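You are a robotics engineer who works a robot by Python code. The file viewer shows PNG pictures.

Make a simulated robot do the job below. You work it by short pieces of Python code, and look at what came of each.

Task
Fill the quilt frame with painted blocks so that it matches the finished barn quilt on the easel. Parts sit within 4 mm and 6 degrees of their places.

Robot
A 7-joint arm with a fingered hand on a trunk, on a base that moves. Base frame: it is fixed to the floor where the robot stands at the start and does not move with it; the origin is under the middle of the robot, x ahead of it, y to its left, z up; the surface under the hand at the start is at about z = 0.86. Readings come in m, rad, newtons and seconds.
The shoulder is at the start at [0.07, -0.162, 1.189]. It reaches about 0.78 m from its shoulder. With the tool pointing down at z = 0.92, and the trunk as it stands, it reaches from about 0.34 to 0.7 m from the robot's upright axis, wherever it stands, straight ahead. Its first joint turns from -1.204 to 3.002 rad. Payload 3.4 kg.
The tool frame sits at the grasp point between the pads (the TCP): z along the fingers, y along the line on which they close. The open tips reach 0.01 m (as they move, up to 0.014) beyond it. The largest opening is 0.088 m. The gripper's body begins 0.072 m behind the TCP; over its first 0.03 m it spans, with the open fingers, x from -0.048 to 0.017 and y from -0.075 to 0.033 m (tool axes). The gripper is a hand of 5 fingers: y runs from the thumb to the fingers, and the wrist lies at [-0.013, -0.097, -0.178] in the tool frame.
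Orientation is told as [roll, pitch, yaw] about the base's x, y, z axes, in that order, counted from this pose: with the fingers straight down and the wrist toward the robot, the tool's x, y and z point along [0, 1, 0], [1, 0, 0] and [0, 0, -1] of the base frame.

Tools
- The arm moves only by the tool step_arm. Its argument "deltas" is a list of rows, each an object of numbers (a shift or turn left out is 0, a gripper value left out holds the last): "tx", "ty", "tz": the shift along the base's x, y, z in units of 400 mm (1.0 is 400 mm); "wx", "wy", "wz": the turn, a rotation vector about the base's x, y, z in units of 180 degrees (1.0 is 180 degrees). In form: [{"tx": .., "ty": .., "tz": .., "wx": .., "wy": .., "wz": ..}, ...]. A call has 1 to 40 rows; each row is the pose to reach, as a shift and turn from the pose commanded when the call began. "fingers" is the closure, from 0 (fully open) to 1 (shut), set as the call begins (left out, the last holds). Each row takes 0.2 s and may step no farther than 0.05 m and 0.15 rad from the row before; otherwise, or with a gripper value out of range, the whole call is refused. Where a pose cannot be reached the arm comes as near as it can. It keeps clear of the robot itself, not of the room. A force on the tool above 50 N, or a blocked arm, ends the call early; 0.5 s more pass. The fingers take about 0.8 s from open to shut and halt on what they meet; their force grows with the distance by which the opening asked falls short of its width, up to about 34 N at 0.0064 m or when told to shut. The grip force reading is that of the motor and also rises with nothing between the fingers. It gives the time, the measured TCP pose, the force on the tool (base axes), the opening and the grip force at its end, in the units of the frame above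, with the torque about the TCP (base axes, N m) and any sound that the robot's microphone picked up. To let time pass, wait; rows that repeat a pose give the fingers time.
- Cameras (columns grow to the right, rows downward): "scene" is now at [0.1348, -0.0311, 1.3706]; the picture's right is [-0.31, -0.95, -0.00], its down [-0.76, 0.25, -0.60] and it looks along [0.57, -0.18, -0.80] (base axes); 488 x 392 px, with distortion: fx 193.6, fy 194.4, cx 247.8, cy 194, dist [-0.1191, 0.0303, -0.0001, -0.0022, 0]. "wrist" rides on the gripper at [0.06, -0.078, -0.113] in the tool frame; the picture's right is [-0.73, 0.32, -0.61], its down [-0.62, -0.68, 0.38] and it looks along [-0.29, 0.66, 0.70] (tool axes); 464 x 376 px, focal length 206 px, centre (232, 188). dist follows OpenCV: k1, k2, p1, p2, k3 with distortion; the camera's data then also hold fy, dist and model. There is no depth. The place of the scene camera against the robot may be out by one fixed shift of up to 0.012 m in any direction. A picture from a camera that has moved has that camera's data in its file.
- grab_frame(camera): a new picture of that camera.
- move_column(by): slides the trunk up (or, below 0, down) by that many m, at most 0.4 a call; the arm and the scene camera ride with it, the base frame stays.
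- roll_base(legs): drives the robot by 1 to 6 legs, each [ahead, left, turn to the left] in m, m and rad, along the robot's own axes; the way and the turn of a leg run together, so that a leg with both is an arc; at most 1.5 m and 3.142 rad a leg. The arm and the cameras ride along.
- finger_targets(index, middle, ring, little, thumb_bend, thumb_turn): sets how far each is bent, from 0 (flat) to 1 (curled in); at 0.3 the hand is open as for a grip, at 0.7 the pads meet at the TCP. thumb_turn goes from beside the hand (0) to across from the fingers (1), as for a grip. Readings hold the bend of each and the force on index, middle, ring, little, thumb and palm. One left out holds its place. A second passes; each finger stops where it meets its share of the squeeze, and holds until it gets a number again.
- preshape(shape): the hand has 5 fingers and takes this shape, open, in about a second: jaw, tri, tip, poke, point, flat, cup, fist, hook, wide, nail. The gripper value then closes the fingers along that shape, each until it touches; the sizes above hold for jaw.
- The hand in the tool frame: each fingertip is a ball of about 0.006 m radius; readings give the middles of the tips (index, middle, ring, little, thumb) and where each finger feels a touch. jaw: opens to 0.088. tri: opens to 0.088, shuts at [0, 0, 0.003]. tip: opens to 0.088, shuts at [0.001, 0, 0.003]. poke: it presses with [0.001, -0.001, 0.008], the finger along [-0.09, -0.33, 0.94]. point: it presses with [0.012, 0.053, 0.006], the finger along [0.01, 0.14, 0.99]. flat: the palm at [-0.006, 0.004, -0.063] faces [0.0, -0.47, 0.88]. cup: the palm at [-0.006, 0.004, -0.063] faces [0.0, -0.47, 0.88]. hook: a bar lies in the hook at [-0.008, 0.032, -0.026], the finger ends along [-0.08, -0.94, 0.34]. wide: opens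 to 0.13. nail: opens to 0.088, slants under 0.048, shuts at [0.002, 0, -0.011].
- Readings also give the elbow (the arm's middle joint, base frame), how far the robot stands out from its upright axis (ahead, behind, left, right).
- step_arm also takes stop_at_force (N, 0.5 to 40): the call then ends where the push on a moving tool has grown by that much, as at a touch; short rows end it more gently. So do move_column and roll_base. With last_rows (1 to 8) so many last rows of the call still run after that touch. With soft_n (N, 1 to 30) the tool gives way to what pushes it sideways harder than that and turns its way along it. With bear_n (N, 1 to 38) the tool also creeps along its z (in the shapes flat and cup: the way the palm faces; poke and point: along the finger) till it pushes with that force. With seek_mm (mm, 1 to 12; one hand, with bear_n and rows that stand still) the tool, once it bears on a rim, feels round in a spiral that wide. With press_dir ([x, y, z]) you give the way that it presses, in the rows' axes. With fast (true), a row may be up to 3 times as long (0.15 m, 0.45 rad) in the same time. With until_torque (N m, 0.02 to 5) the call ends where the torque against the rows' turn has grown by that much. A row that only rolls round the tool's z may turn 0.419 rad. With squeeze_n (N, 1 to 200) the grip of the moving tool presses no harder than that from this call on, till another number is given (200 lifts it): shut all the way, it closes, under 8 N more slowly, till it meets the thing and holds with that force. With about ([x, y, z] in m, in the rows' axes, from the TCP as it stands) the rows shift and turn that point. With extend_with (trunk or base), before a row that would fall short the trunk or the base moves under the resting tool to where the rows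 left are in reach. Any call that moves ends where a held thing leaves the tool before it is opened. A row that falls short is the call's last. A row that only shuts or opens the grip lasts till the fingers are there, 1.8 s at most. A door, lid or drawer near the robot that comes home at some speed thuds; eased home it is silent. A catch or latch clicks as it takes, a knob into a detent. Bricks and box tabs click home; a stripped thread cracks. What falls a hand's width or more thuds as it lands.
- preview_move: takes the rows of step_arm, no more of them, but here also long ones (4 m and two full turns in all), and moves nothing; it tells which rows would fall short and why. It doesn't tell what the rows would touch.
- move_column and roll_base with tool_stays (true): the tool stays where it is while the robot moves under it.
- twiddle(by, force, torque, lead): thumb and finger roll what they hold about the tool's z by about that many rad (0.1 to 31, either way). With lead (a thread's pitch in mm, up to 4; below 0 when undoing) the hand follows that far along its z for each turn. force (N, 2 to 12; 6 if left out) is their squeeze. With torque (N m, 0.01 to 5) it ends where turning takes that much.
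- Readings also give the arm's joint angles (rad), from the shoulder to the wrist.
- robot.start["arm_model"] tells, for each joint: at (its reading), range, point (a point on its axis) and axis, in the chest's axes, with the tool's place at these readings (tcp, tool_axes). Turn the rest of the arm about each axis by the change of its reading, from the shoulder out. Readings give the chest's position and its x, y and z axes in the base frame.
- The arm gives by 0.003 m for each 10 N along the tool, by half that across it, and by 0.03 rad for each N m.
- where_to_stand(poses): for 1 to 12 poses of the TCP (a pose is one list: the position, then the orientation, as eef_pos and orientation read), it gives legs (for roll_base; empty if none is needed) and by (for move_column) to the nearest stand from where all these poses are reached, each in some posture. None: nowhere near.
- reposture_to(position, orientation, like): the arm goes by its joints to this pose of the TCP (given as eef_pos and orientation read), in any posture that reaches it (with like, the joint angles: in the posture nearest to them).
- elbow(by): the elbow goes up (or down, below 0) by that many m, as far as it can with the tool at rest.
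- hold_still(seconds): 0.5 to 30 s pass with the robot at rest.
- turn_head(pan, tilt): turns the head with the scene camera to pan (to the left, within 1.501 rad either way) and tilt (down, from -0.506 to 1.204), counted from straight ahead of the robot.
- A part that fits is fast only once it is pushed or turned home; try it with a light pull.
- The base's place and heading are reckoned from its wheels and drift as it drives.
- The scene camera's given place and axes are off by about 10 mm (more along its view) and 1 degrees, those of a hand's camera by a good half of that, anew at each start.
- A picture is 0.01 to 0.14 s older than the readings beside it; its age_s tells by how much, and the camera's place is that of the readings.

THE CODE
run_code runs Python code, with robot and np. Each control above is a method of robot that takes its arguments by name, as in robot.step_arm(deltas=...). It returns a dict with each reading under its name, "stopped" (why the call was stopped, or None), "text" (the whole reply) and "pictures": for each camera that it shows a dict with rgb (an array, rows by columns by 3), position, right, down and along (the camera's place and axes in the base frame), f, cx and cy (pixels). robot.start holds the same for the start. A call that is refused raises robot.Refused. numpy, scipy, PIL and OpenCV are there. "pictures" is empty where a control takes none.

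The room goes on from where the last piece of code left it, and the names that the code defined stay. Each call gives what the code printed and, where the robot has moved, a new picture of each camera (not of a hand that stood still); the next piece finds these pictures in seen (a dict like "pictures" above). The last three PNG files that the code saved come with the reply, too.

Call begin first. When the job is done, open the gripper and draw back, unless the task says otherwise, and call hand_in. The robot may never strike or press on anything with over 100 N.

Request:
begin()

```text
The code runs in /workdir/runs/start0.
time: 0.0
eef_pos: [0.3177, -0.4466, 1.1528]
orientation: [0.003, 0.0, 0.0]
force: [-0.8, -0.3, -0.6]
torque: [0.02, 0.0, 0.01]
opening: 0.0877
finger_force: 0.0
shape: jaw
bend: [0.3, 0.3, 0.3, 0.3, 0.3, 0.97]
finger forces: [0.0, 0.0, 0.0, 0.0, 0.0, 0.1]
fingertips: [[0.0051, 0.0492, 0.0023], [-0.0087, 0.0497, 0.0034], [-0.023, 0.05, 0.001], [-0.0362, 0.0478, -0.0158], [-0.0003, -0.0499, 0.0016]]
joint angles: [0.864, 2.178, -0.735, 1.991, 2.018, -0.963, -0.019]
elbow: [-0.038, -0.4299, 1.3104]
trunk travel left (down, up): [-0.675, 0.265]
robot x, y, heading: [0.0004, -0.0008, 0.001]
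stands out: [0.382, 0.261, 0.261, 0.517]
chest position: [-0.0005, -0.0031, 1.1889]
chest axes: [[1.0, 0.0, 0.0005], [0.0, 1.0, 0.0024], [-0.0005, -0.0024, 1.0]]
head pan, tilt: [-0.314, 0.932]
at 0 s; pictures: scene, wrist
```

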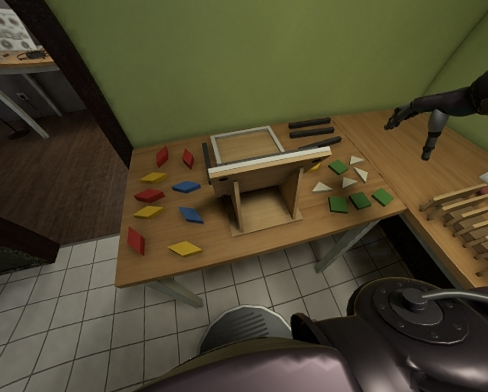

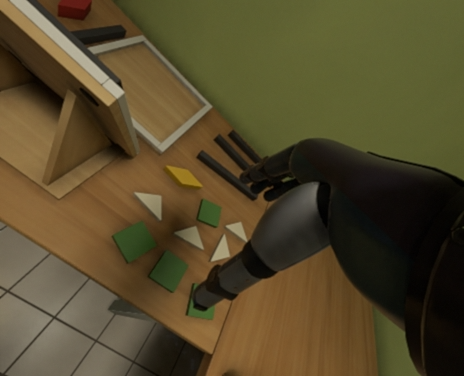

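```python
import cv2, json
from PIL import Image
print(robot.start.keys())
for k,v in robot.start.items():
    if k not in ('pictures','text'): print(k, v)
for c,p in robot.start['pictures'].items():
    print(c,{k:(v if k!='rgb' else v.shape) for k,v in p.items()})
def save(img,name,s=3,crop=None):
    if isinstance(img,dict): img=img['rgb']
    img=np.asarray(img)
    if crop is not None:
        x0,y0,x1,y1=crop; img=img[y0:y1,x0:x1]
    im=cv2.resize(img,None,fx=s,fy=s,interpolation=cv2.INTER_CUBIC)
    Image.fromarray(im).save(name)
P=robot.start['pictures']
save(P['scene'],'a.png',4,(100,90,420,300))
save(P['wrist'],'b.png',3)
```

```text
dict_keys(['stopped', 'text', 'time', 'eef_pos', 'orientation', 'force', 'torque', 'opening', 'finger_force', 'shape', 'bend', 'finger forces', 'fingertips', 'joint angles', 'elbow', 'trunk travel left (down, up)', 'robot x, y, heading', 'stands out', 'chest position', 'chest axes', 'head pan, tilt', 'pictures', 'arm_model'])
stopped None
time 0.0
eef_pos [0.3177, -0.4466, 1.1528]
orientation [0.003, 0.0, 0.0]
force [-0.8, -0.3, -0.6]
torque [0.02, 0.0, 0.01]
opening 0.0877
finger_force 0.0
shape jaw
bend [0.3, 0.3, 0.3, 0.3, 0.3, 0.97]
finger forces [0.0, 0.0, 0.0, 0.0, 0.0, 0.1]
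fingertips [[0.0051, 0.0492, 0.0023], [-0.0087, 0.0497, 0.0034], [-0.023, 0.05, 0.001], [-0.0362, 0.0478, -0.0158], [-0.0003, -0.0499, 0.0016]]
joint angles [0.864, 2.178, -0.735, 1.991, 2.018, -0.963, -0.019]
elbow [-0.038, -0.4299, 1.3104]
trunk travel left (down, up) [-0.675, 0.265]
robot x, y, heading [0.0004, -0.0008, 0.001]
stands out [0.382, 0.261, 0.261, 0.517]
chest position [-0.0005, -0.0031, 1.1889]
chest axes [[1.0, 0.0, 0.0005], [0.0, 1.0, 0.0024], [-0.0005, -0.0024, 1.0]]
head pan, tilt [-0.314, 0.932]
arm_model {'at': [0.86411, 2.17869, -0.73496, 1.99107, 2.01743, -0.96255, -0.01833], 'range': [[-1.15192, 2.96706], [-0.40143, 2.56563], [-2.56563, 2.56563], [0.03491, 2.51327], [-2.86234, 2.86234], [-1.41372, 1.41372], [-3.00197, 3.00197]], 'point': [[0.0706, -0.0922, 0.0002], [0.0706, -0.1588, 0.0004], [0.0304, -0.2347, 0.0349], [-0.0379, -0.423, 0.1215], [0.0448, -0.45, 0.1367], [0.2222, -0.4526, 0.1433], [0.2552, -0.4528, 0.0994]], 'axis': [[0.0, -1.0, 0.0024], [-0.6497, -0.0019, -0.7602], [-0.4342, -0.8199, 0.3731], [-0.0273, 0.4259, 0.9043], [0.9992, -0.0146, 0.0371], [-0.0144, -0.9999, -0.0071], [0.6014, -0.003, -0.7989]], 'slides': [False, False, False, False, False, False, False], 'tcp': [0.3189, -0.4407, -0.0346], 'tool_axes': [[-0.0003, 1.0, -0.0039], [1.0, 0.0003, -0.0005], [-0.0005, -0.0039, -1.0]]}
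scene {'position': array([ 0.1348, -0.0311,  1.3706]), 'right': array([-0.3086, -0.9512, -0.0025]), 'down': array([-0.7637,  0.2493, -0.5955]), 'along': array([ 0.5671, -0.1819, -0.8033]), 'f': 193.6, 'cx': 247.8, 'cy': 194.0, 'fy': 194.4, 'dist': array([-1.191e-01,  3.030e-02, -1.000e-04, -2.200e-03,  0.000e+00]), 'model': 'radial', 'age_s': 0.034, 'rgb': (392, 488, 3)}
wrist {'position': array([ 0.2398, -0.3881,  1.264 ]), 'right': array([ 0.3214, -0.7266,  0.6073]), 'down': array([-0.6817, -0.6226, -0.3841]), 'along': array([ 0.6572, -0.2905, -0.6955]), 'f': 206.2, 'cx': 232.0, 'cy': 188.0, 'age_s': 0.042, 'rgb': (376, 464, 3)}
at 0 s; pictures: a.png, b.png
```

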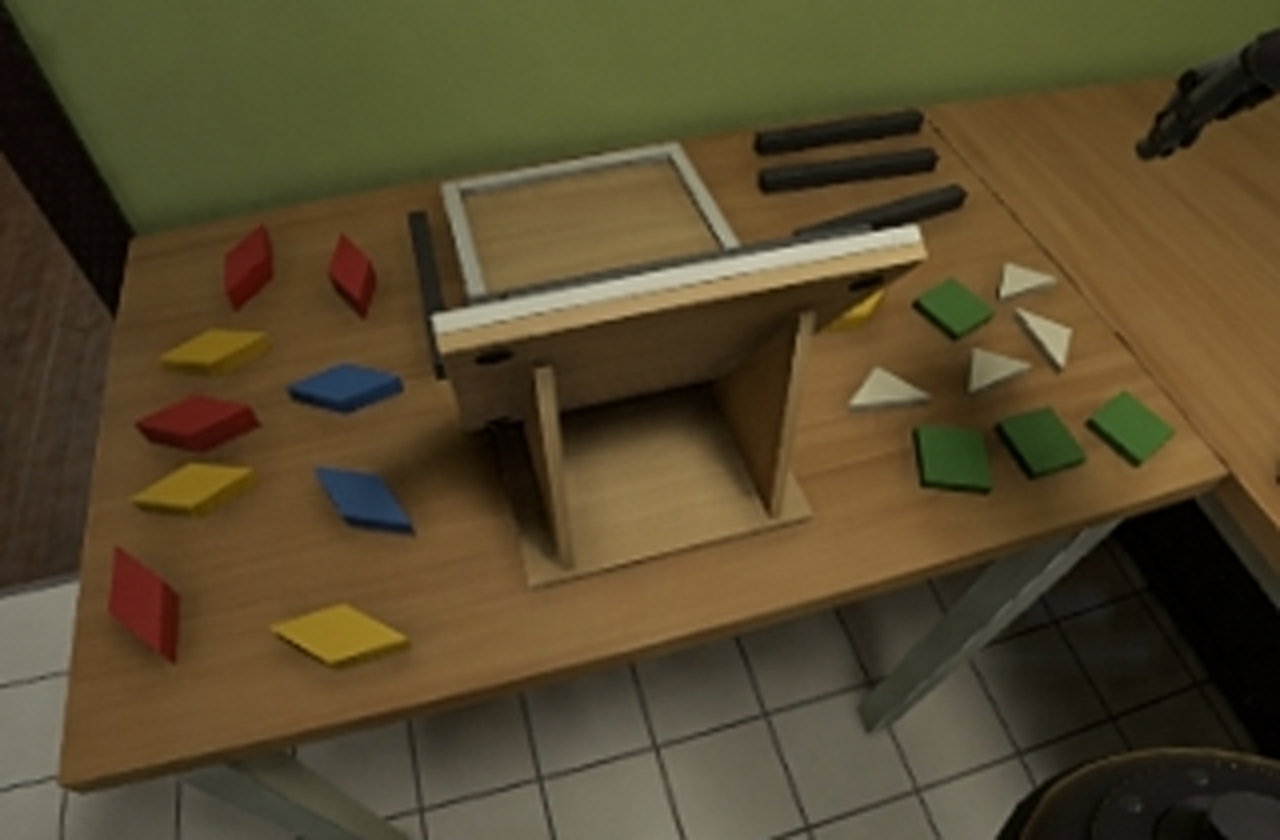

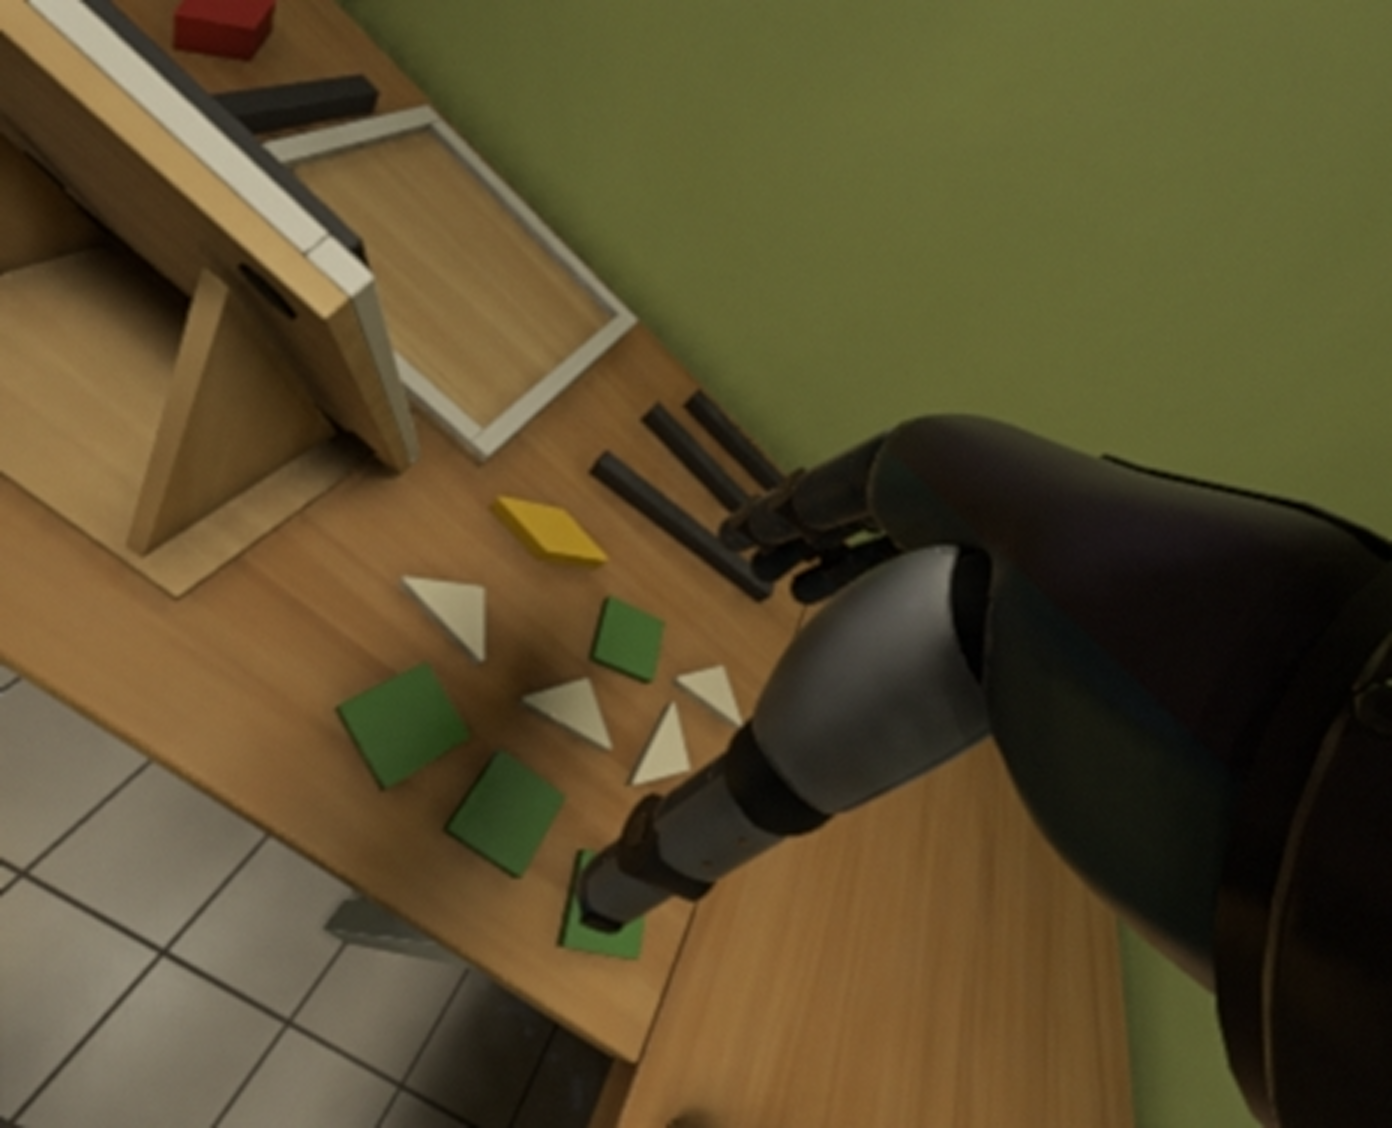

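```python
def Kof(p):
    return np.array([[p['f'],0,p['cx']],[0,p.get('fy',p['f']),p['cy']],[0,0,1.]])
def Rof(p):
    R=np.array([p['right'],p['down'],p['along']],float).T
    u,s,vt=np.linalg.svd(R); return u@vt
def rays(p,uv):
    uv=np.asarray(uv,float).reshape(-1,1,2)
    d=np.asarray(p.get('dist',np.zeros(5)),float)
    n=cv2.undistortPointsIter(uv,Kof(p),d,None,None,(cv2.TERM_CRITERIA_COUNT|cv2.TERM_CRITERIA_EPS,50,1e-9)).reshape(-1,2)
    return (Rof(p)@np.c_[n,np.ones(len(n))].T).T
def bp(p,uv,z=0.86):
    r=rays(p,uv); o=np.asarray(p['position'],float)
    t=(z-o[2])/r[:,2]
    return o+r*t[:,None]
def proj(p,X):
    X=np.asarray(X,float).reshape(-1,3)
    c=(X-np.asarray(p['position']))@Rof(p)
    x=c[:,0]/c[:,2]; y=c[:,1]/c[:,2]
    k1,k2,p1,p2,k3=np.asarray(p.get('dist',np.zeros(5)),float)
    r2=x*x+y*y; f=1+k1*r2+k2*r2**2+k3*r2**3
    xd=x*f+2*p1*x*y+p2*(r2+2*x*x); yd=y*f+p1*(r2+2*y*y)+2*p2*x*y
    K=Kof(p)
    return np.c_[K[0,0]*xd+K[0,2],K[1,1]*yd+K[1,2]]
np.set_printoptions(precision=4,suppress=True,linewidth=150)
S=P['scene']
def c4(x,y): return (100+(x+.5)/4-.5,90+(y+.5)/4-.5)
for n,q in dict(tFL=(62,785),tBL=(135,238),tFR=(1228,472),tBR=(925,105),frBL=(443,186),frBR=(680,143),ebL=(530,587),ebR=(810,517)).items():
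    print(n,bp(S,[c4(*q)]))
ims=[]
for pan,tilt in [(0.9,0.7),(-1.1,0.7),(0,0.9)]:
    r=robot.turn_head(pan=pan,tilt=tilt)
    g=robot.grab_frame(camera='scene')
    ims.append(g['pictures']['scene'])
print(g.keys())
for i,im in enumerate(ims): save(im,f'h{i}.png',2)
```

```text
tFL [[0.322  0.2676 0.86  ]]
tBL [[0.8655 0.2365 0.86  ]]
tFR [[ 0.2746 -0.6389  0.86  ]]
tBR [[ 0.8245 -0.6882  0.86  ]]
frBL [[ 0.838  -0.0892  0.86  ]]
frBR [[ 0.8323 -0.3607  0.86  ]]
ebL [[ 0.367  -0.0583  0.86  ]]
ebR [[ 0.3552 -0.2745  0.86  ]]
dict_keys(['stopped', 'text', 'taken', 'pictures'])
at 6 s; pictures: scene, wrist, h0.png, h1.png, h2.png
```

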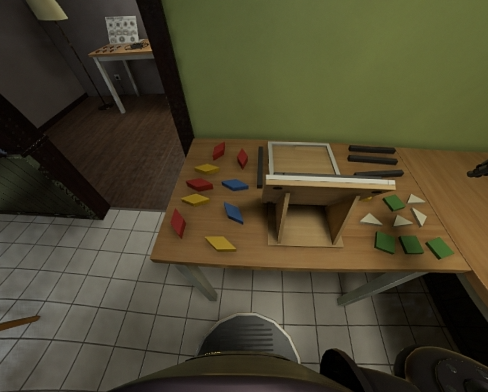

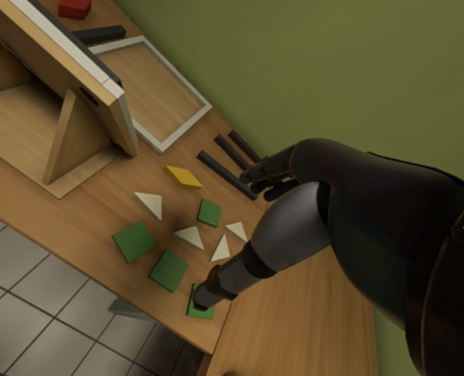

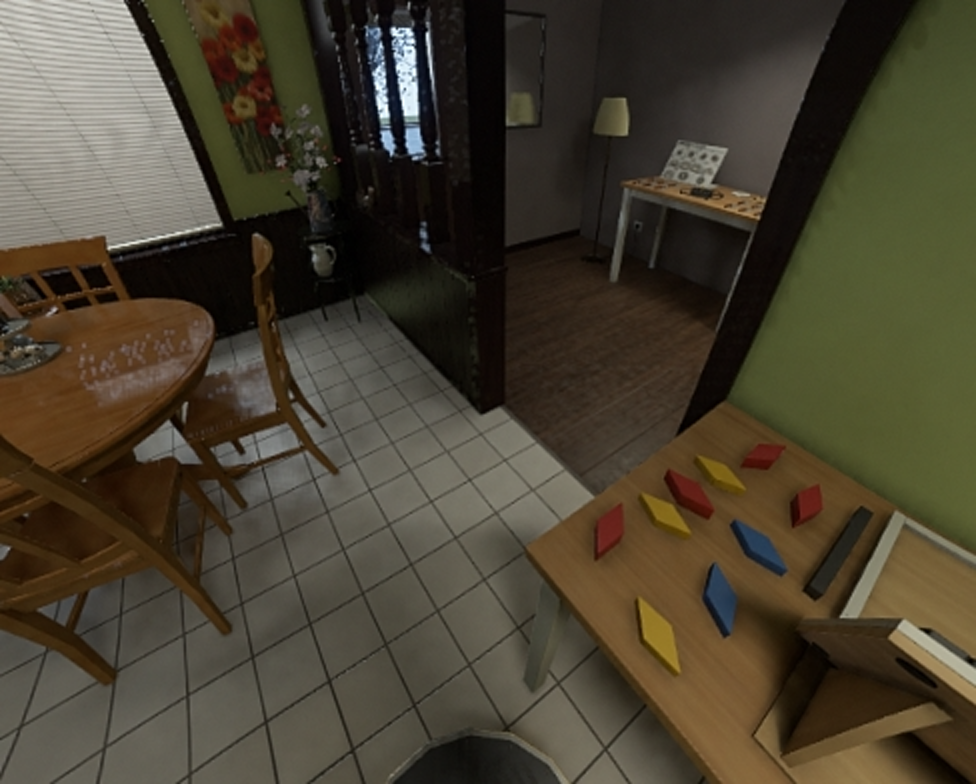

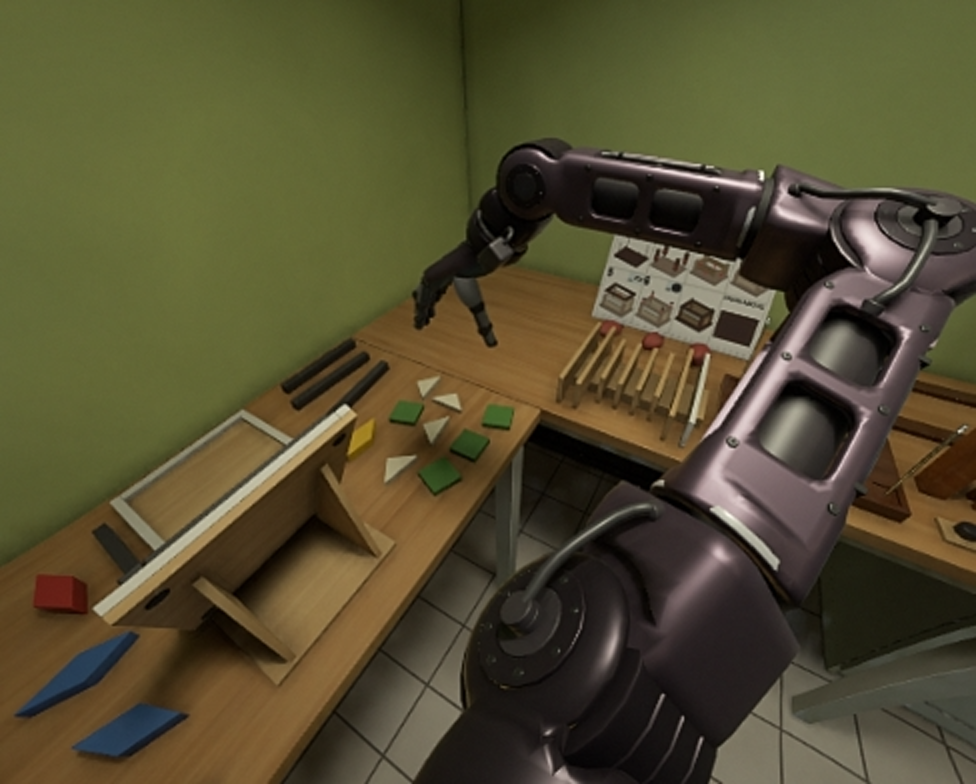

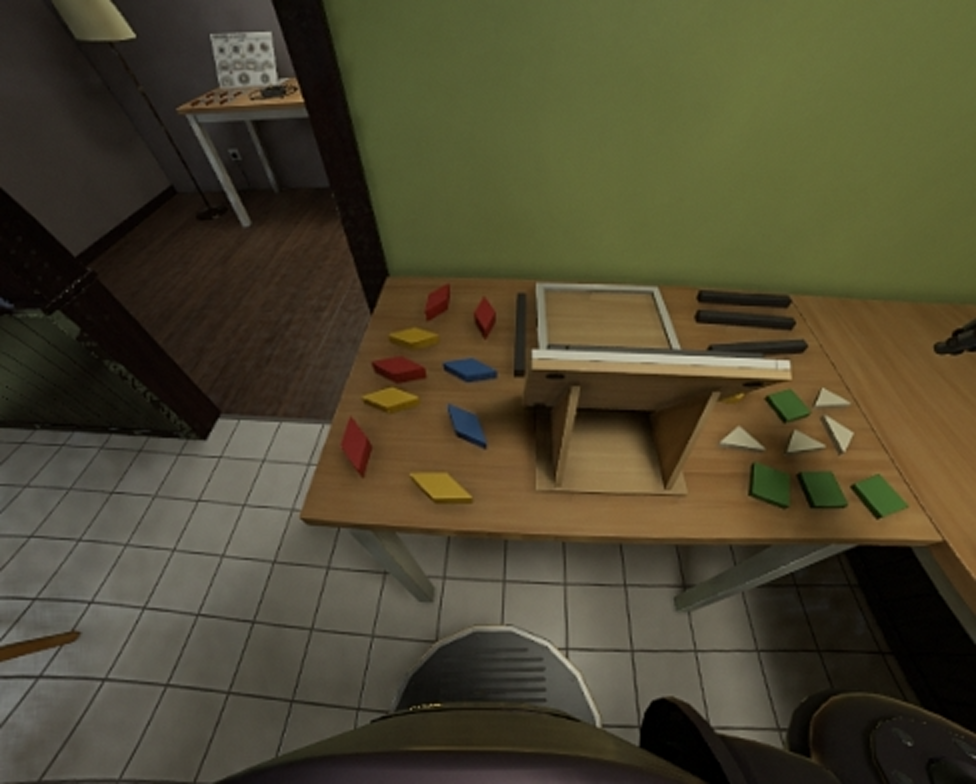

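```python
def show(r):
    print({k:r[k] for k in ('stopped','time','eef_pos','orientation','force','opening','finger_force','joint angles','elbow','robot x, y, heading','chest position') if k in r})
r=robot.move_column(by=0.25); show(r)
robot.turn_head(pan=-0.3,tilt=1.0)
S1=robot.grab_frame(camera='scene')['pictures']['scene']
W1=robot.grab_frame(camera='wrist')['pictures']['wrist']
save(S1,'a.png',4,(110,100,400,300))
save(W1,'b.png',3)
```

```text
{'stopped': None, 'time': 9.4, 'eef_pos': [0.3178, -0.4465, 1.402], 'orientation': [0.003, -0.002, 0.0], 'force': [-0.1, -0.9, -0.3], 'opening': 0.0877, 'finger_force': 0.0, 'joint angles': [0.86, 2.18, -0.731, 1.99, 2.021, -0.962, -0.019], 'elbow': [-0.0377, -0.4259, 1.5564], 'robot x, y, heading': [0.0004, -0.0008, 0.001], 'chest position': [-0.0001, -0.0033, 1.4375]}
at 11 s; pictures: scene, wrist, a.png, b.png
```

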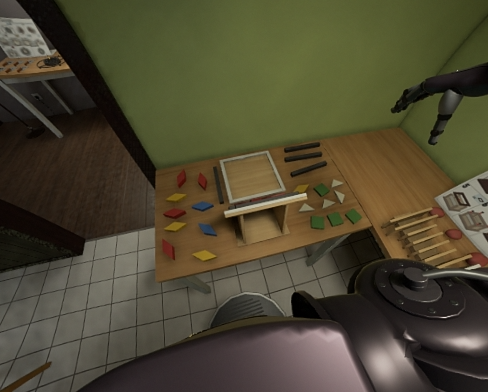

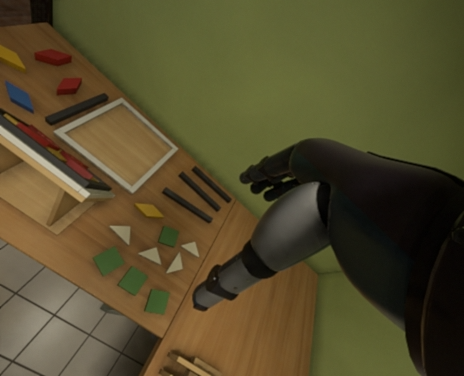

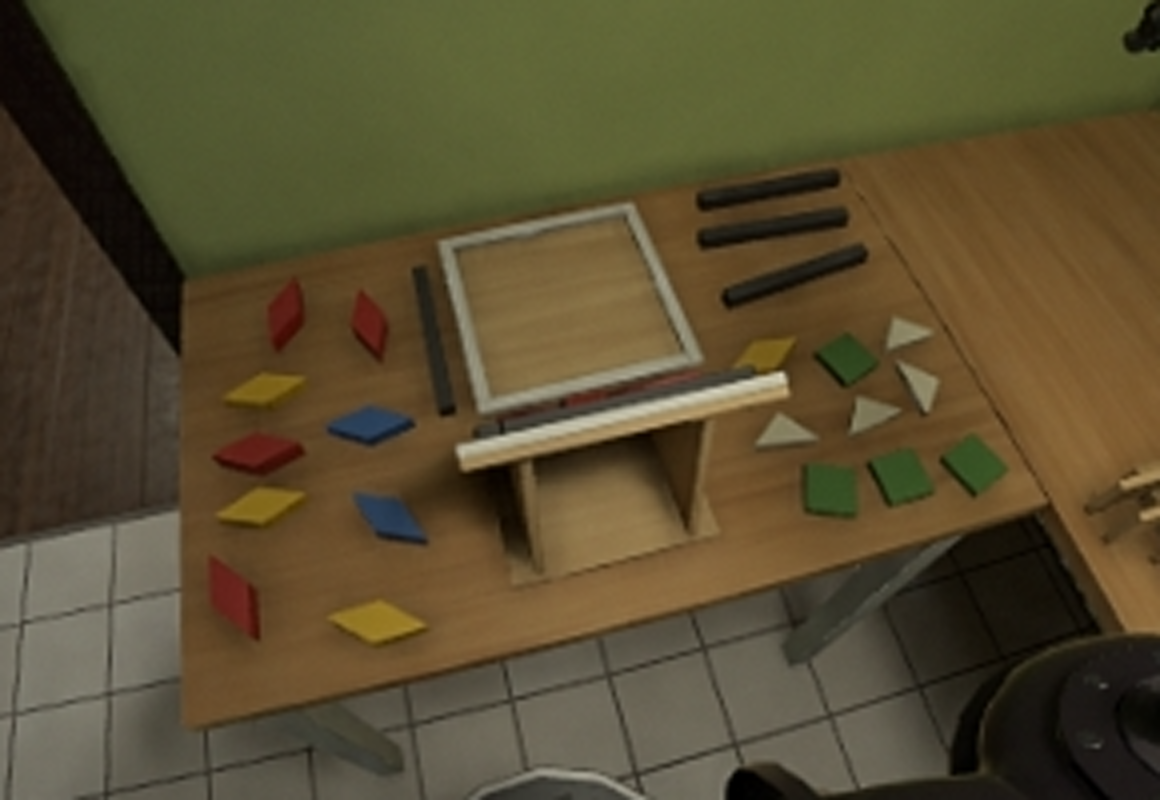

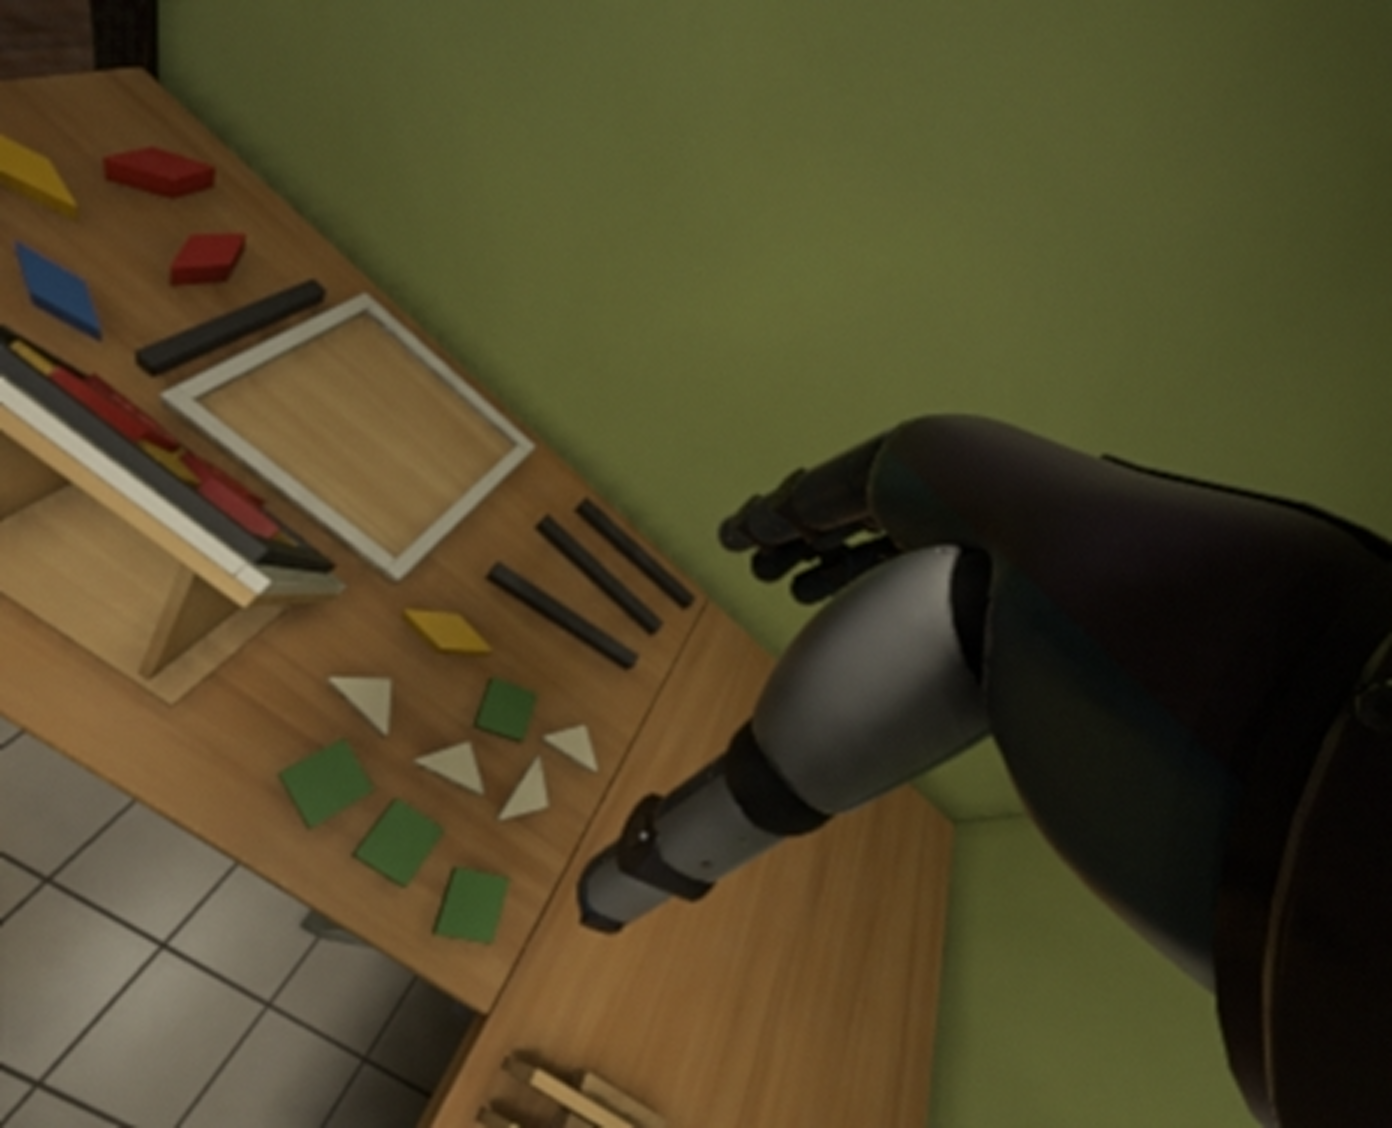

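```python
def tri(obs):
    A=np.zeros((3,3)); b=np.zeros(3)
    for p,uv in obs:
        d=rays(p,[uv])[0]; d/=np.linalg.norm(d); M=np.eye(3)-np.outer(d,d)
        A+=M; b+=M@np.asarray(p['position'])
    X=np.linalg.solve(A,b)
    return X,[float(np.round(np.linalg.norm(proj(p,X)[0]-uv),1)) for p,uv in obs]
def cc(x,y,s,x0=0,y0=0): return np.array((x0+(x+.5)/s-.5,y0+(y+.5)/s-.5))
W0=P['wrist']
s0=lambda x,y:(S,cc(x,y,4,100,90)); s1=lambda x,y:(S1,cc(x,y,4,110,100)); w0=lambda x,y:(W0,cc(x,y,3)); w1=lambda x,y:(W1,cc(x,y,3))
pts={'easelTR':[s0(918,226),s1(785,373),w0(373,275),w1(270,584)],
'easelTL':[s0(432,316),s1(456,448)],
'frBL':[s0(443,186),s1(438,243),w0(432,107),w1(365,293)],
'frBR':[s0(680,143),s1(633,203),w0(637,318),w1(535,446)],
'frFR':[s1(703,358),w0(484,455),w1(397,577)],
'frFL':[s1(478,410),w1(162,397)],
'ebR':[s0(810,517),s1(719,534),w0(178,597),w1(172,704)],
'tFR':[s0(1228,472),s1(1047,502),w0(637,1060),w1(487,1013)],
'tBL':[s0(135,238),s1(186,281),w1(143,68)],
'easelBR':[w0(417,458),w1(345,587)]}
for k,v in pts.items(): print(k,*tri(v))
```

```text
easelTR [ 0.3992 -0.3108  1.0927] [0.9, 1.2, 5.0, 2.8]
easelTL [ 0.4032 -0.0372  1.1048] [0.1, 0.0]
frBL [ 0.8533 -0.0922  0.85  ] [0.4, 1.5, 3.7, 0.6]
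frBR [ 0.8398 -0.3659  0.8534] [0.3, 1.3, 2.5, 1.0]
frFR [ 0.5686 -0.3522  0.8493] [0.4, 0.9, 1.1]
frFL [ 0.583  -0.0778  0.8403] [0.6, 0.9]
ebR [ 0.3639 -0.2869  0.8336] [0.8, 0.4, 0.3, 1.5]
tFR [ 0.2762 -0.6702  0.8349] [1.7, 1.9, 4.7, 2.4]
tBL [0.915  0.2537 0.8237] [0.4, 0.9, 1.1]
easelBR [ 0.5149 -0.3241  0.869 ] [0.1, 0.1]
at 11 s; pictures: none, as the robot has not moved
```

```python
import time
from scipy.spatial.transform import Rotation as Rot
from scipy.optimize import least_squares
AM=robot.start['arm_model']
Q0=np.array(AM['at']); QR=np.array(AM['range']); JP=np.array(AM['point']); JA=np.array(AM['axis']); JA/=np.linalg.norm(JA,axis=1)[:,None]
def orth(R):
    u,s,vt=np.linalg.svd(R); return u@vt
T0p=np.array(AM['tcp']); T0R=orth(np.array(AM['tool_axes']).T)
RD=np.array([[0,1,0],[1,0,0],[0,0,-1.]]).T
def rpy2R(o): return Rot.from_euler('xyz',o).as_matrix()@RD
def R2rpy(R): return Rot.from_matrix(R@RD.T).as_euler('xyz')
def rod(a,t):
    K=np.array([[0,-a[2],a[1]],[a[2],0,-a[0]],[-a[1],a[0],0]])
    return np.eye(3)+np.sin(t)*K+(1-np.cos(t))*K@K
def fk(q,full=False):
    R=np.eye(3); t=np.zeros(3); pts=[]; ax=[]
    for i in range(7):
        pts.append(R@JP[i]+t); ax.append(R@JA[i])
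        Ri=rod(JA[i],q[i]-Q0[i]); ti=JP[i]-Ri@JP[i]
        t=R@ti+t; R=R@Ri
    p=R@T0p+t; Rt=R@T0R
    return (p,Rt,np.array(pts),np.array(ax)) if full else (p,Rt)
p,R,pts,ax=fk(np.array(r['joint angles']),True)
print(p+r['chest position'],R2rpy(R),r['eef_pos'])
print(pts, [np.linalg.norm(pts[i+1]-pts[i]) for i in range(6)])
print('tool-frame joint pts',(pts-p)@R, ax@R)
help(robot)
```

```text
[ 0.3191 -0.4437  1.4037] [-0.0033  0.0003  0.0005] [0.3178, -0.4465, 1.402]
[[ 0.0706 -0.0922  0.0002]
 [ 0.0706 -0.1588  0.0004]
 [ 0.0305 -0.2346  0.0351]
 [-0.0377 -0.4227  0.1223]
 [ 0.045  -0.4497  0.1375]
 [ 0.2224 -0.4524  0.144 ]
 [ 0.2554 -0.4526  0.1001]] [np.float64(0.06660030029962327), np.float64(0.09255863006764954), np.float64(0.218223142677398), np.float64(0.08831381545375563), np.float64(0.1775417697332096), np.float64(0.05492039693957067)]
tool-frame joint pts [[ 0.3482 -0.2484 -0.0351]
 [ 0.2816 -0.2484 -0.0351]
 [ 0.2057 -0.2886 -0.0695]
 [ 0.0173 -0.3569 -0.1561]
 [-0.0098 -0.2742 -0.1712]
 [-0.0126 -0.0968 -0.1778]
 [-0.0126 -0.0638 -0.1339]] [[-1.     -0.0005  0.0009]
 [ 0.0009 -0.6526  0.7577]
 [-0.8202 -0.434  -0.3728]
 [ 0.4253 -0.0268 -0.9047]
 [-0.0156  0.9992 -0.037 ]
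 [-0.9998 -0.0152  0.0114]
 [-0.0001  0.6018  0.7986]]
Help on Robot in module __main__ object:

class Robot(builtins.object)
 |  Methods defined here:
 |
 |  __getattr__(self, name)
 |
 |  __init__(self)
 |      Initialize self.  See help(type(self)) for accurate signature.
 |
 |  ----------------------------------------------------------------------
 |  Data descriptors defined here:
 |
 |  __dict__
 |      dictionary for instance variables
 |
 |  __weakref__
 |      list of weak references to the object
 |
 |  ----------------------------------------------------------------------
 |  Data and other attributes defined here:
 |
 |  Refused = <class '__main__.Refused'>
at 11 s; pictures: none, as the robot has not moved
```

```python
ST={'r':r}
def upd(r):
    if 'eef_pos' in r: ST['r']=r
    return r
def cur():
    r=ST['r']; return np.array(r['eef_pos']),rpy2R(r['orientation'])
def mkrow(dp,rv):
    return dict(tx=float(dp[0]/.4),ty=float(dp[1]/.4),tz=float(dp[2]/.4),wx=float(rv[0]/np.pi),wy=float(rv[1]/np.pi),wz=float(rv[2]/np.pi))
def rows_to(way,step=0.04,rstep=0.12,start=None):
    p0,R0=cur() if start is None else start
    rows=[]; pa,Ra=p0,R0
    for pb,Rb in way:
        pb=np.asarray(pb,float)
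        rv=Rot.from_matrix(Rb@Ra.T).as_rotvec()
        n=max(1,int(np.ceil(max(np.linalg.norm(pb-pa)/step,np.linalg.norm(rv)/rstep))))
        for i in range(1,n+1):
            p=pa+(pb-pa)*i/n; R=Rot.from_rotvec(rv*i/n).as_matrix()@Ra
            rows.append(mkrow(p-p0,Rot.from_matrix(R@R0.T).as_rotvec()))
        pa,Ra=pb,Rb
    return rows
pt,Rt=cur()
CAMp=Rt.T@(W1['position']-pt); CAMR=Rt.T@Rof(W1)
print(CAMp,CAMR)
rows=rows_to([((0.55,-0.22,1.30),rpy2R([0,0.5,0]))])
print(robot.preview_move(deltas=rows)['text'])
```

```text
[ 0.0593 -0.0774 -0.1137] [[-0.7254 -0.6242 -0.2901]
 [ 0.3249 -0.6821  0.6552]
 [-0.6068  0.3811  0.6976]]
every row is in reach
fingertips at the last pose, as now bent (base frame): [[0.593, -0.214, 1.275], [0.593, -0.228, 1.274], [0.594, -0.242, 1.277], [0.6, -0.254, 1.292], [0.506, -0.219, 1.324]]
at 11 s; pictures: scene, wrist
```

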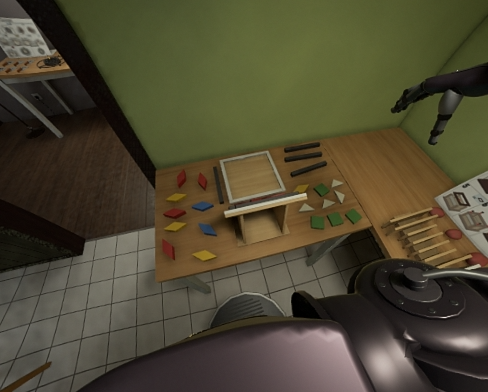

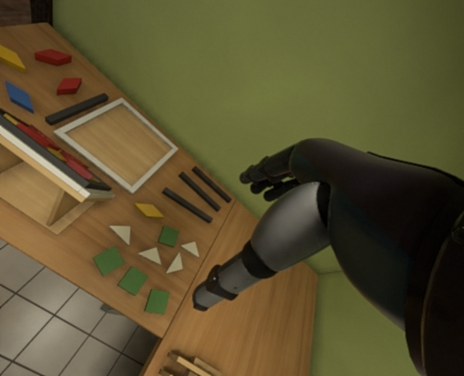

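```python
LOG=[]
def grab(c='wrist'):
    p=robot.grab_frame(camera=c)['pictures'][c]
    p['r']={k:v for k,v in ST['r'].items() if k not in('pictures','text')}; p['cam']=c
    LOG.append(p); return p
def go(p,R,step=0.04,rstep=0.12,**kw):
    rows=rows_to([(p,R)],step,rstep)
    return upd(robot.step_arm(deltas=rows,**kw))
r=go((0.55,-0.22,1.30),rpy2R([0,0.5,0])); show(r); print(r['text'])
W2=grab(); save(W2,'b.png',3)
```

```text
{'stopped': None, 'time': 13.0, 'eef_pos': [0.5485, -0.2206, 1.2967], 'orientation': [0.004, 0.501, 0.0], 'force': [0.6, -0.8, 0.4], 'opening': 0.0876, 'finger_force': 0.0, 'joint angles': [-0.995, 2.567, 0.709, 1.318, 2.129, -1.121, 0.454], 'elbow': [0.3094, -0.3131, 1.5658], 'robot x, y, heading': [0.0004, -0.0008, 0.001], 'chest position': [0.0002, -0.0024, 1.4384]}
time: 13.0
eef_pos: [0.5485, -0.2206, 1.2967]
orientation: [0.004, 0.501, 0.0]
force: [0.6, -0.8, 0.4]
torque: [-0.01, -0.04, 0.0]
opening: 0.0876
finger_force: 0.0
shape: jaw
bend: [0.3, 0.3, 0.3, 0.3, 0.3, 0.97]
finger forces: [0.0, 0.1, 0.1, 0.0, 0.0, 0.0]
fingertips: [[0.0051, 0.0492, 0.0023], [-0.0087, 0.0497, 0.0034], [-0.023, 0.05, 0.001], [-0.0362, 0.0478, -0.0158], [-0.0003, -0.0499, 0.0016]]
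joint angles: [-0.995, 2.567, 0.709, 1.318, 2.129, -1.121, 0.454]
elbow: [0.3094, -0.3131, 1.5658]
joints allow a turn about the tool's z of: [0.349, -0.698]
trunk travel left (down, up): [-0.925, 0.015]
robot x, y, heading: [0.0004, -0.0008, 0.001]
stands out: [0.62, 0.261, 0.261, 0.392]
chest position: [0.0002, -0.0024, 1.4384]
chest axes: [[1.0, 0.0, -0.0003], [0.0, 1.0, 0.0021], [0.0003, -0.0021, 1.0]]
head pan, tilt: [-0.3, 1.002]
at 13 s; pictures: scene, wrist, b.png
```

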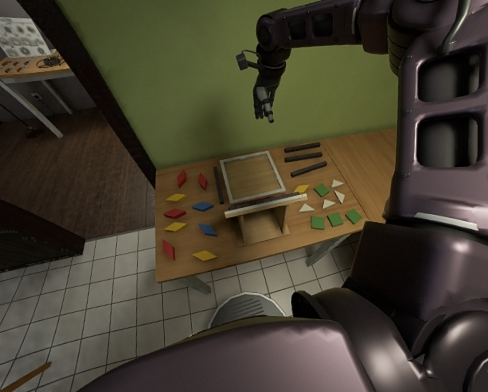

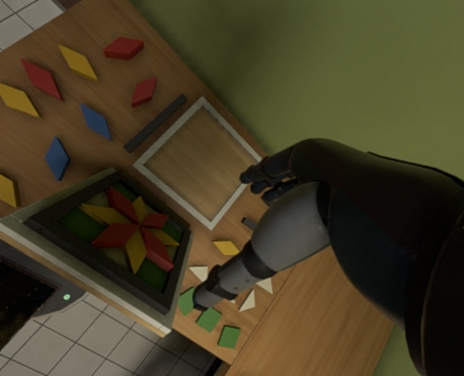

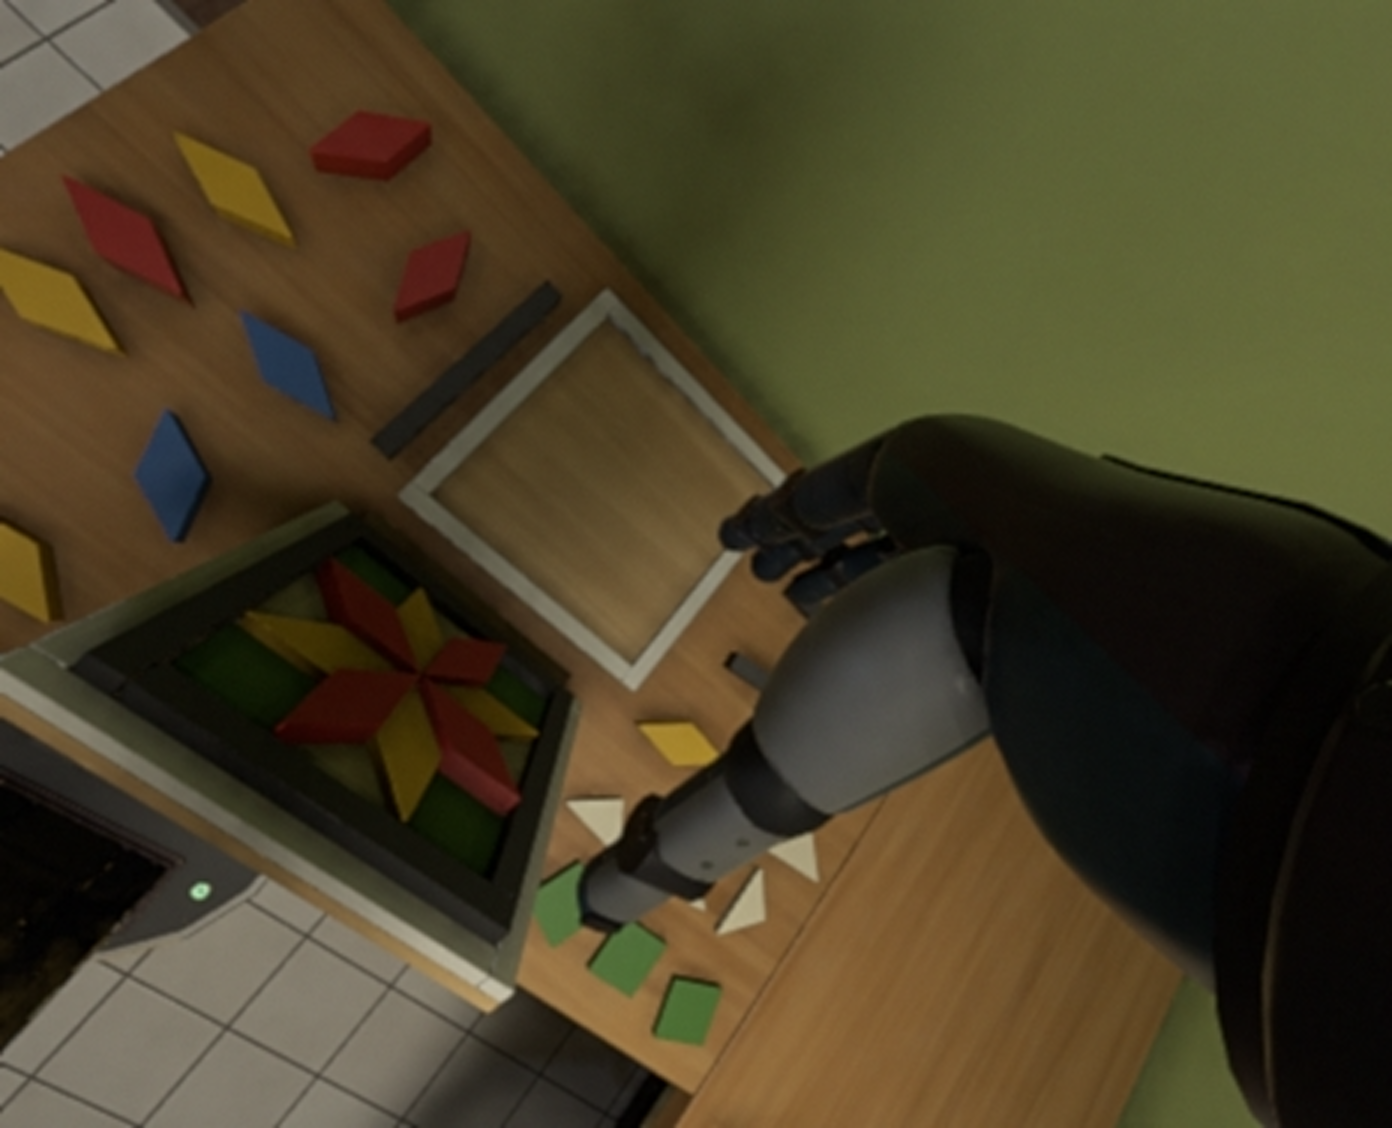

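```python
def ik(p,R,chest,q0,wq=0.01,elbow=None,margin=0.03):
    p=np.asarray(p)-chest
    def f(q):
        pp,RR,pts,_=fk(q,True)
        e=[(pp-p)*10,Rot.from_matrix(RR@R.T).as_rotvec()*2,wq*(q-q0)]
        return np.concatenate(e)
    s=least_squares(f,np.clip(q0,QR[:,0]+margin+1e-4,QR[:,1]-margin-1e-4),bounds=(QR[:,0]+margin,QR[:,1]-margin),xtol=1e-6,ftol=1e-6)
    pp,RR=fk(s.x)
    return s.x,np.linalg.norm(pp-p),np.linalg.norm(Rot.from_matrix(RR@R.T).as_rotvec())
for tgt in [((0.56,-0.22,1.22),[0,0.8,0]),((0.52,-0.22,1.20),[0,0.95,0]),((0.56,-0.2,1.2),[0,0.8,-0.5])]:
    rows=rows_to([(tgt[0],rpy2R(tgt[1]))])
    print(tgt,robot.preview_move(deltas=rows)['text'])
    print(ik(tgt[0],rpy2R(tgt[1]),np.array(r['chest position']),np.array(r['joint angles'])))
```

```text
((0.56, -0.22, 1.22), [0, 0.8, 0]) would fall short: row 1, 2, 3 (row 1: joint 1, 2 at its end (1 is at the shoulder); short by 0.004 m and 0.017 rad; another posture of the arm reaches the last pose; with extend_with the robot looks for a place from which the rows are in reach)
fingertips at the last pose, as now bent (base frame): [[0.595, -0.213, 1.187], [0.595, -0.227, 1.186], [0.597, -0.241, 1.188], [0.607, -0.254, 1.201], [0.527, -0.218, 1.259]]
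(array([-1.1219,  2.5356,  0.6771,  1.3007,  2.1835, -1.0846,  0.3961]), np.float64(0.03781688035502252), np.float64(0.18334126293154027))
((0.52, -0.22, 1.2), [0, 0.95, 0]) would fall short: row 2, 3, 4 (row 2: joint 1, 2 at its end (1 is at the shoulder); short by 0.018 m and 0.087 rad; another posture of the arm reaches the last pose; with extend_with the robot looks for a place from which the rows are in reach)
fingertips at the last pose, as now bent (base frame): [[0.549, -0.213, 1.163], [0.549, -0.227, 1.161], [0.551, -0.241, 1.163], [0.563, -0.254, 1.174], [0.492, -0.218, 1.244]]
(array([-1.1219,  2.5356,  0.6097,  1.3632,  2.2548, -1.1285,  0.388 ]), np.float64(0.03849418675274612), np.float64(0.18923105642043409))
((0.56, -0.2, 1.2), [0, 0.8, -0.5]) would fall short: row 2, 3, 4, 5 (row 2: joint 1, 2 at its end (1 is at the shoulder); short by 0.01 m and 0.052 rad; another posture of the arm reaches the last pose; with extend_with the robot looks for a place from which the rows are in reach)
fingertips at the last pose, as now bent (base frame): [[0.593, -0.209, 1.167], [0.586, -0.222, 1.166], [0.582, -0.235, 1.168], [0.584, -0.251, 1.181], [0.531, -0.181, 1.239]]
(array([-1.1219,  2.5356,  0.6075,  1.3491,  2.2646, -0.9767,  0.8717]), np.float64(0.036622281067913744), np.float64(0.1667881711541784))
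at 13 s; pictures: scene, wrist
```

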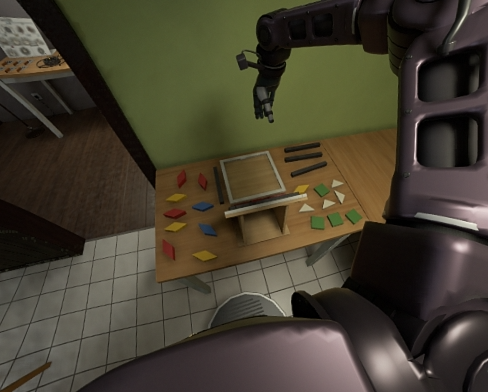

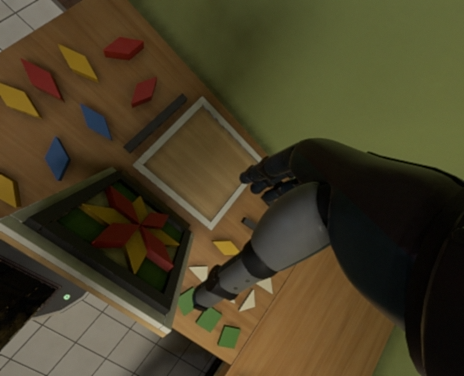

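```python
p0_,R0_,PT0,AX0=fk(np.zeros(7),True)
print(p0_,R0_,PT0,AX0,sep='\n')
```

```text
[ 0.0405 -0.1481 -0.7699]
[[-0.0001  0.7983 -0.6023]
 [ 1.     -0.0014 -0.0021]
 [-0.0025 -0.6023 -0.7983]]
[[ 0.0706 -0.0922  0.0002]
 [ 0.0706 -0.1588  0.0004]
 [ 0.0705 -0.159  -0.0922]
 [ 0.0989 -0.1595 -0.3085]
 [ 0.0704 -0.1597 -0.3921]
 [ 0.0703 -0.1602 -0.5697]
 [ 0.0702 -0.1603 -0.6246]]
[[ 0.     -1.      0.0024]
 [-1.     -0.0001  0.0005]
 [-0.0005 -0.0025 -1.    ]
 [ 0.0001 -1.      0.0024]
 [-0.0005 -0.0025 -1.    ]
 [ 0.0001 -1.      0.0025]
 [-0.0006 -0.0025 -1.    ]]
at 13 s; pictures: none, as the robot has not moved
```

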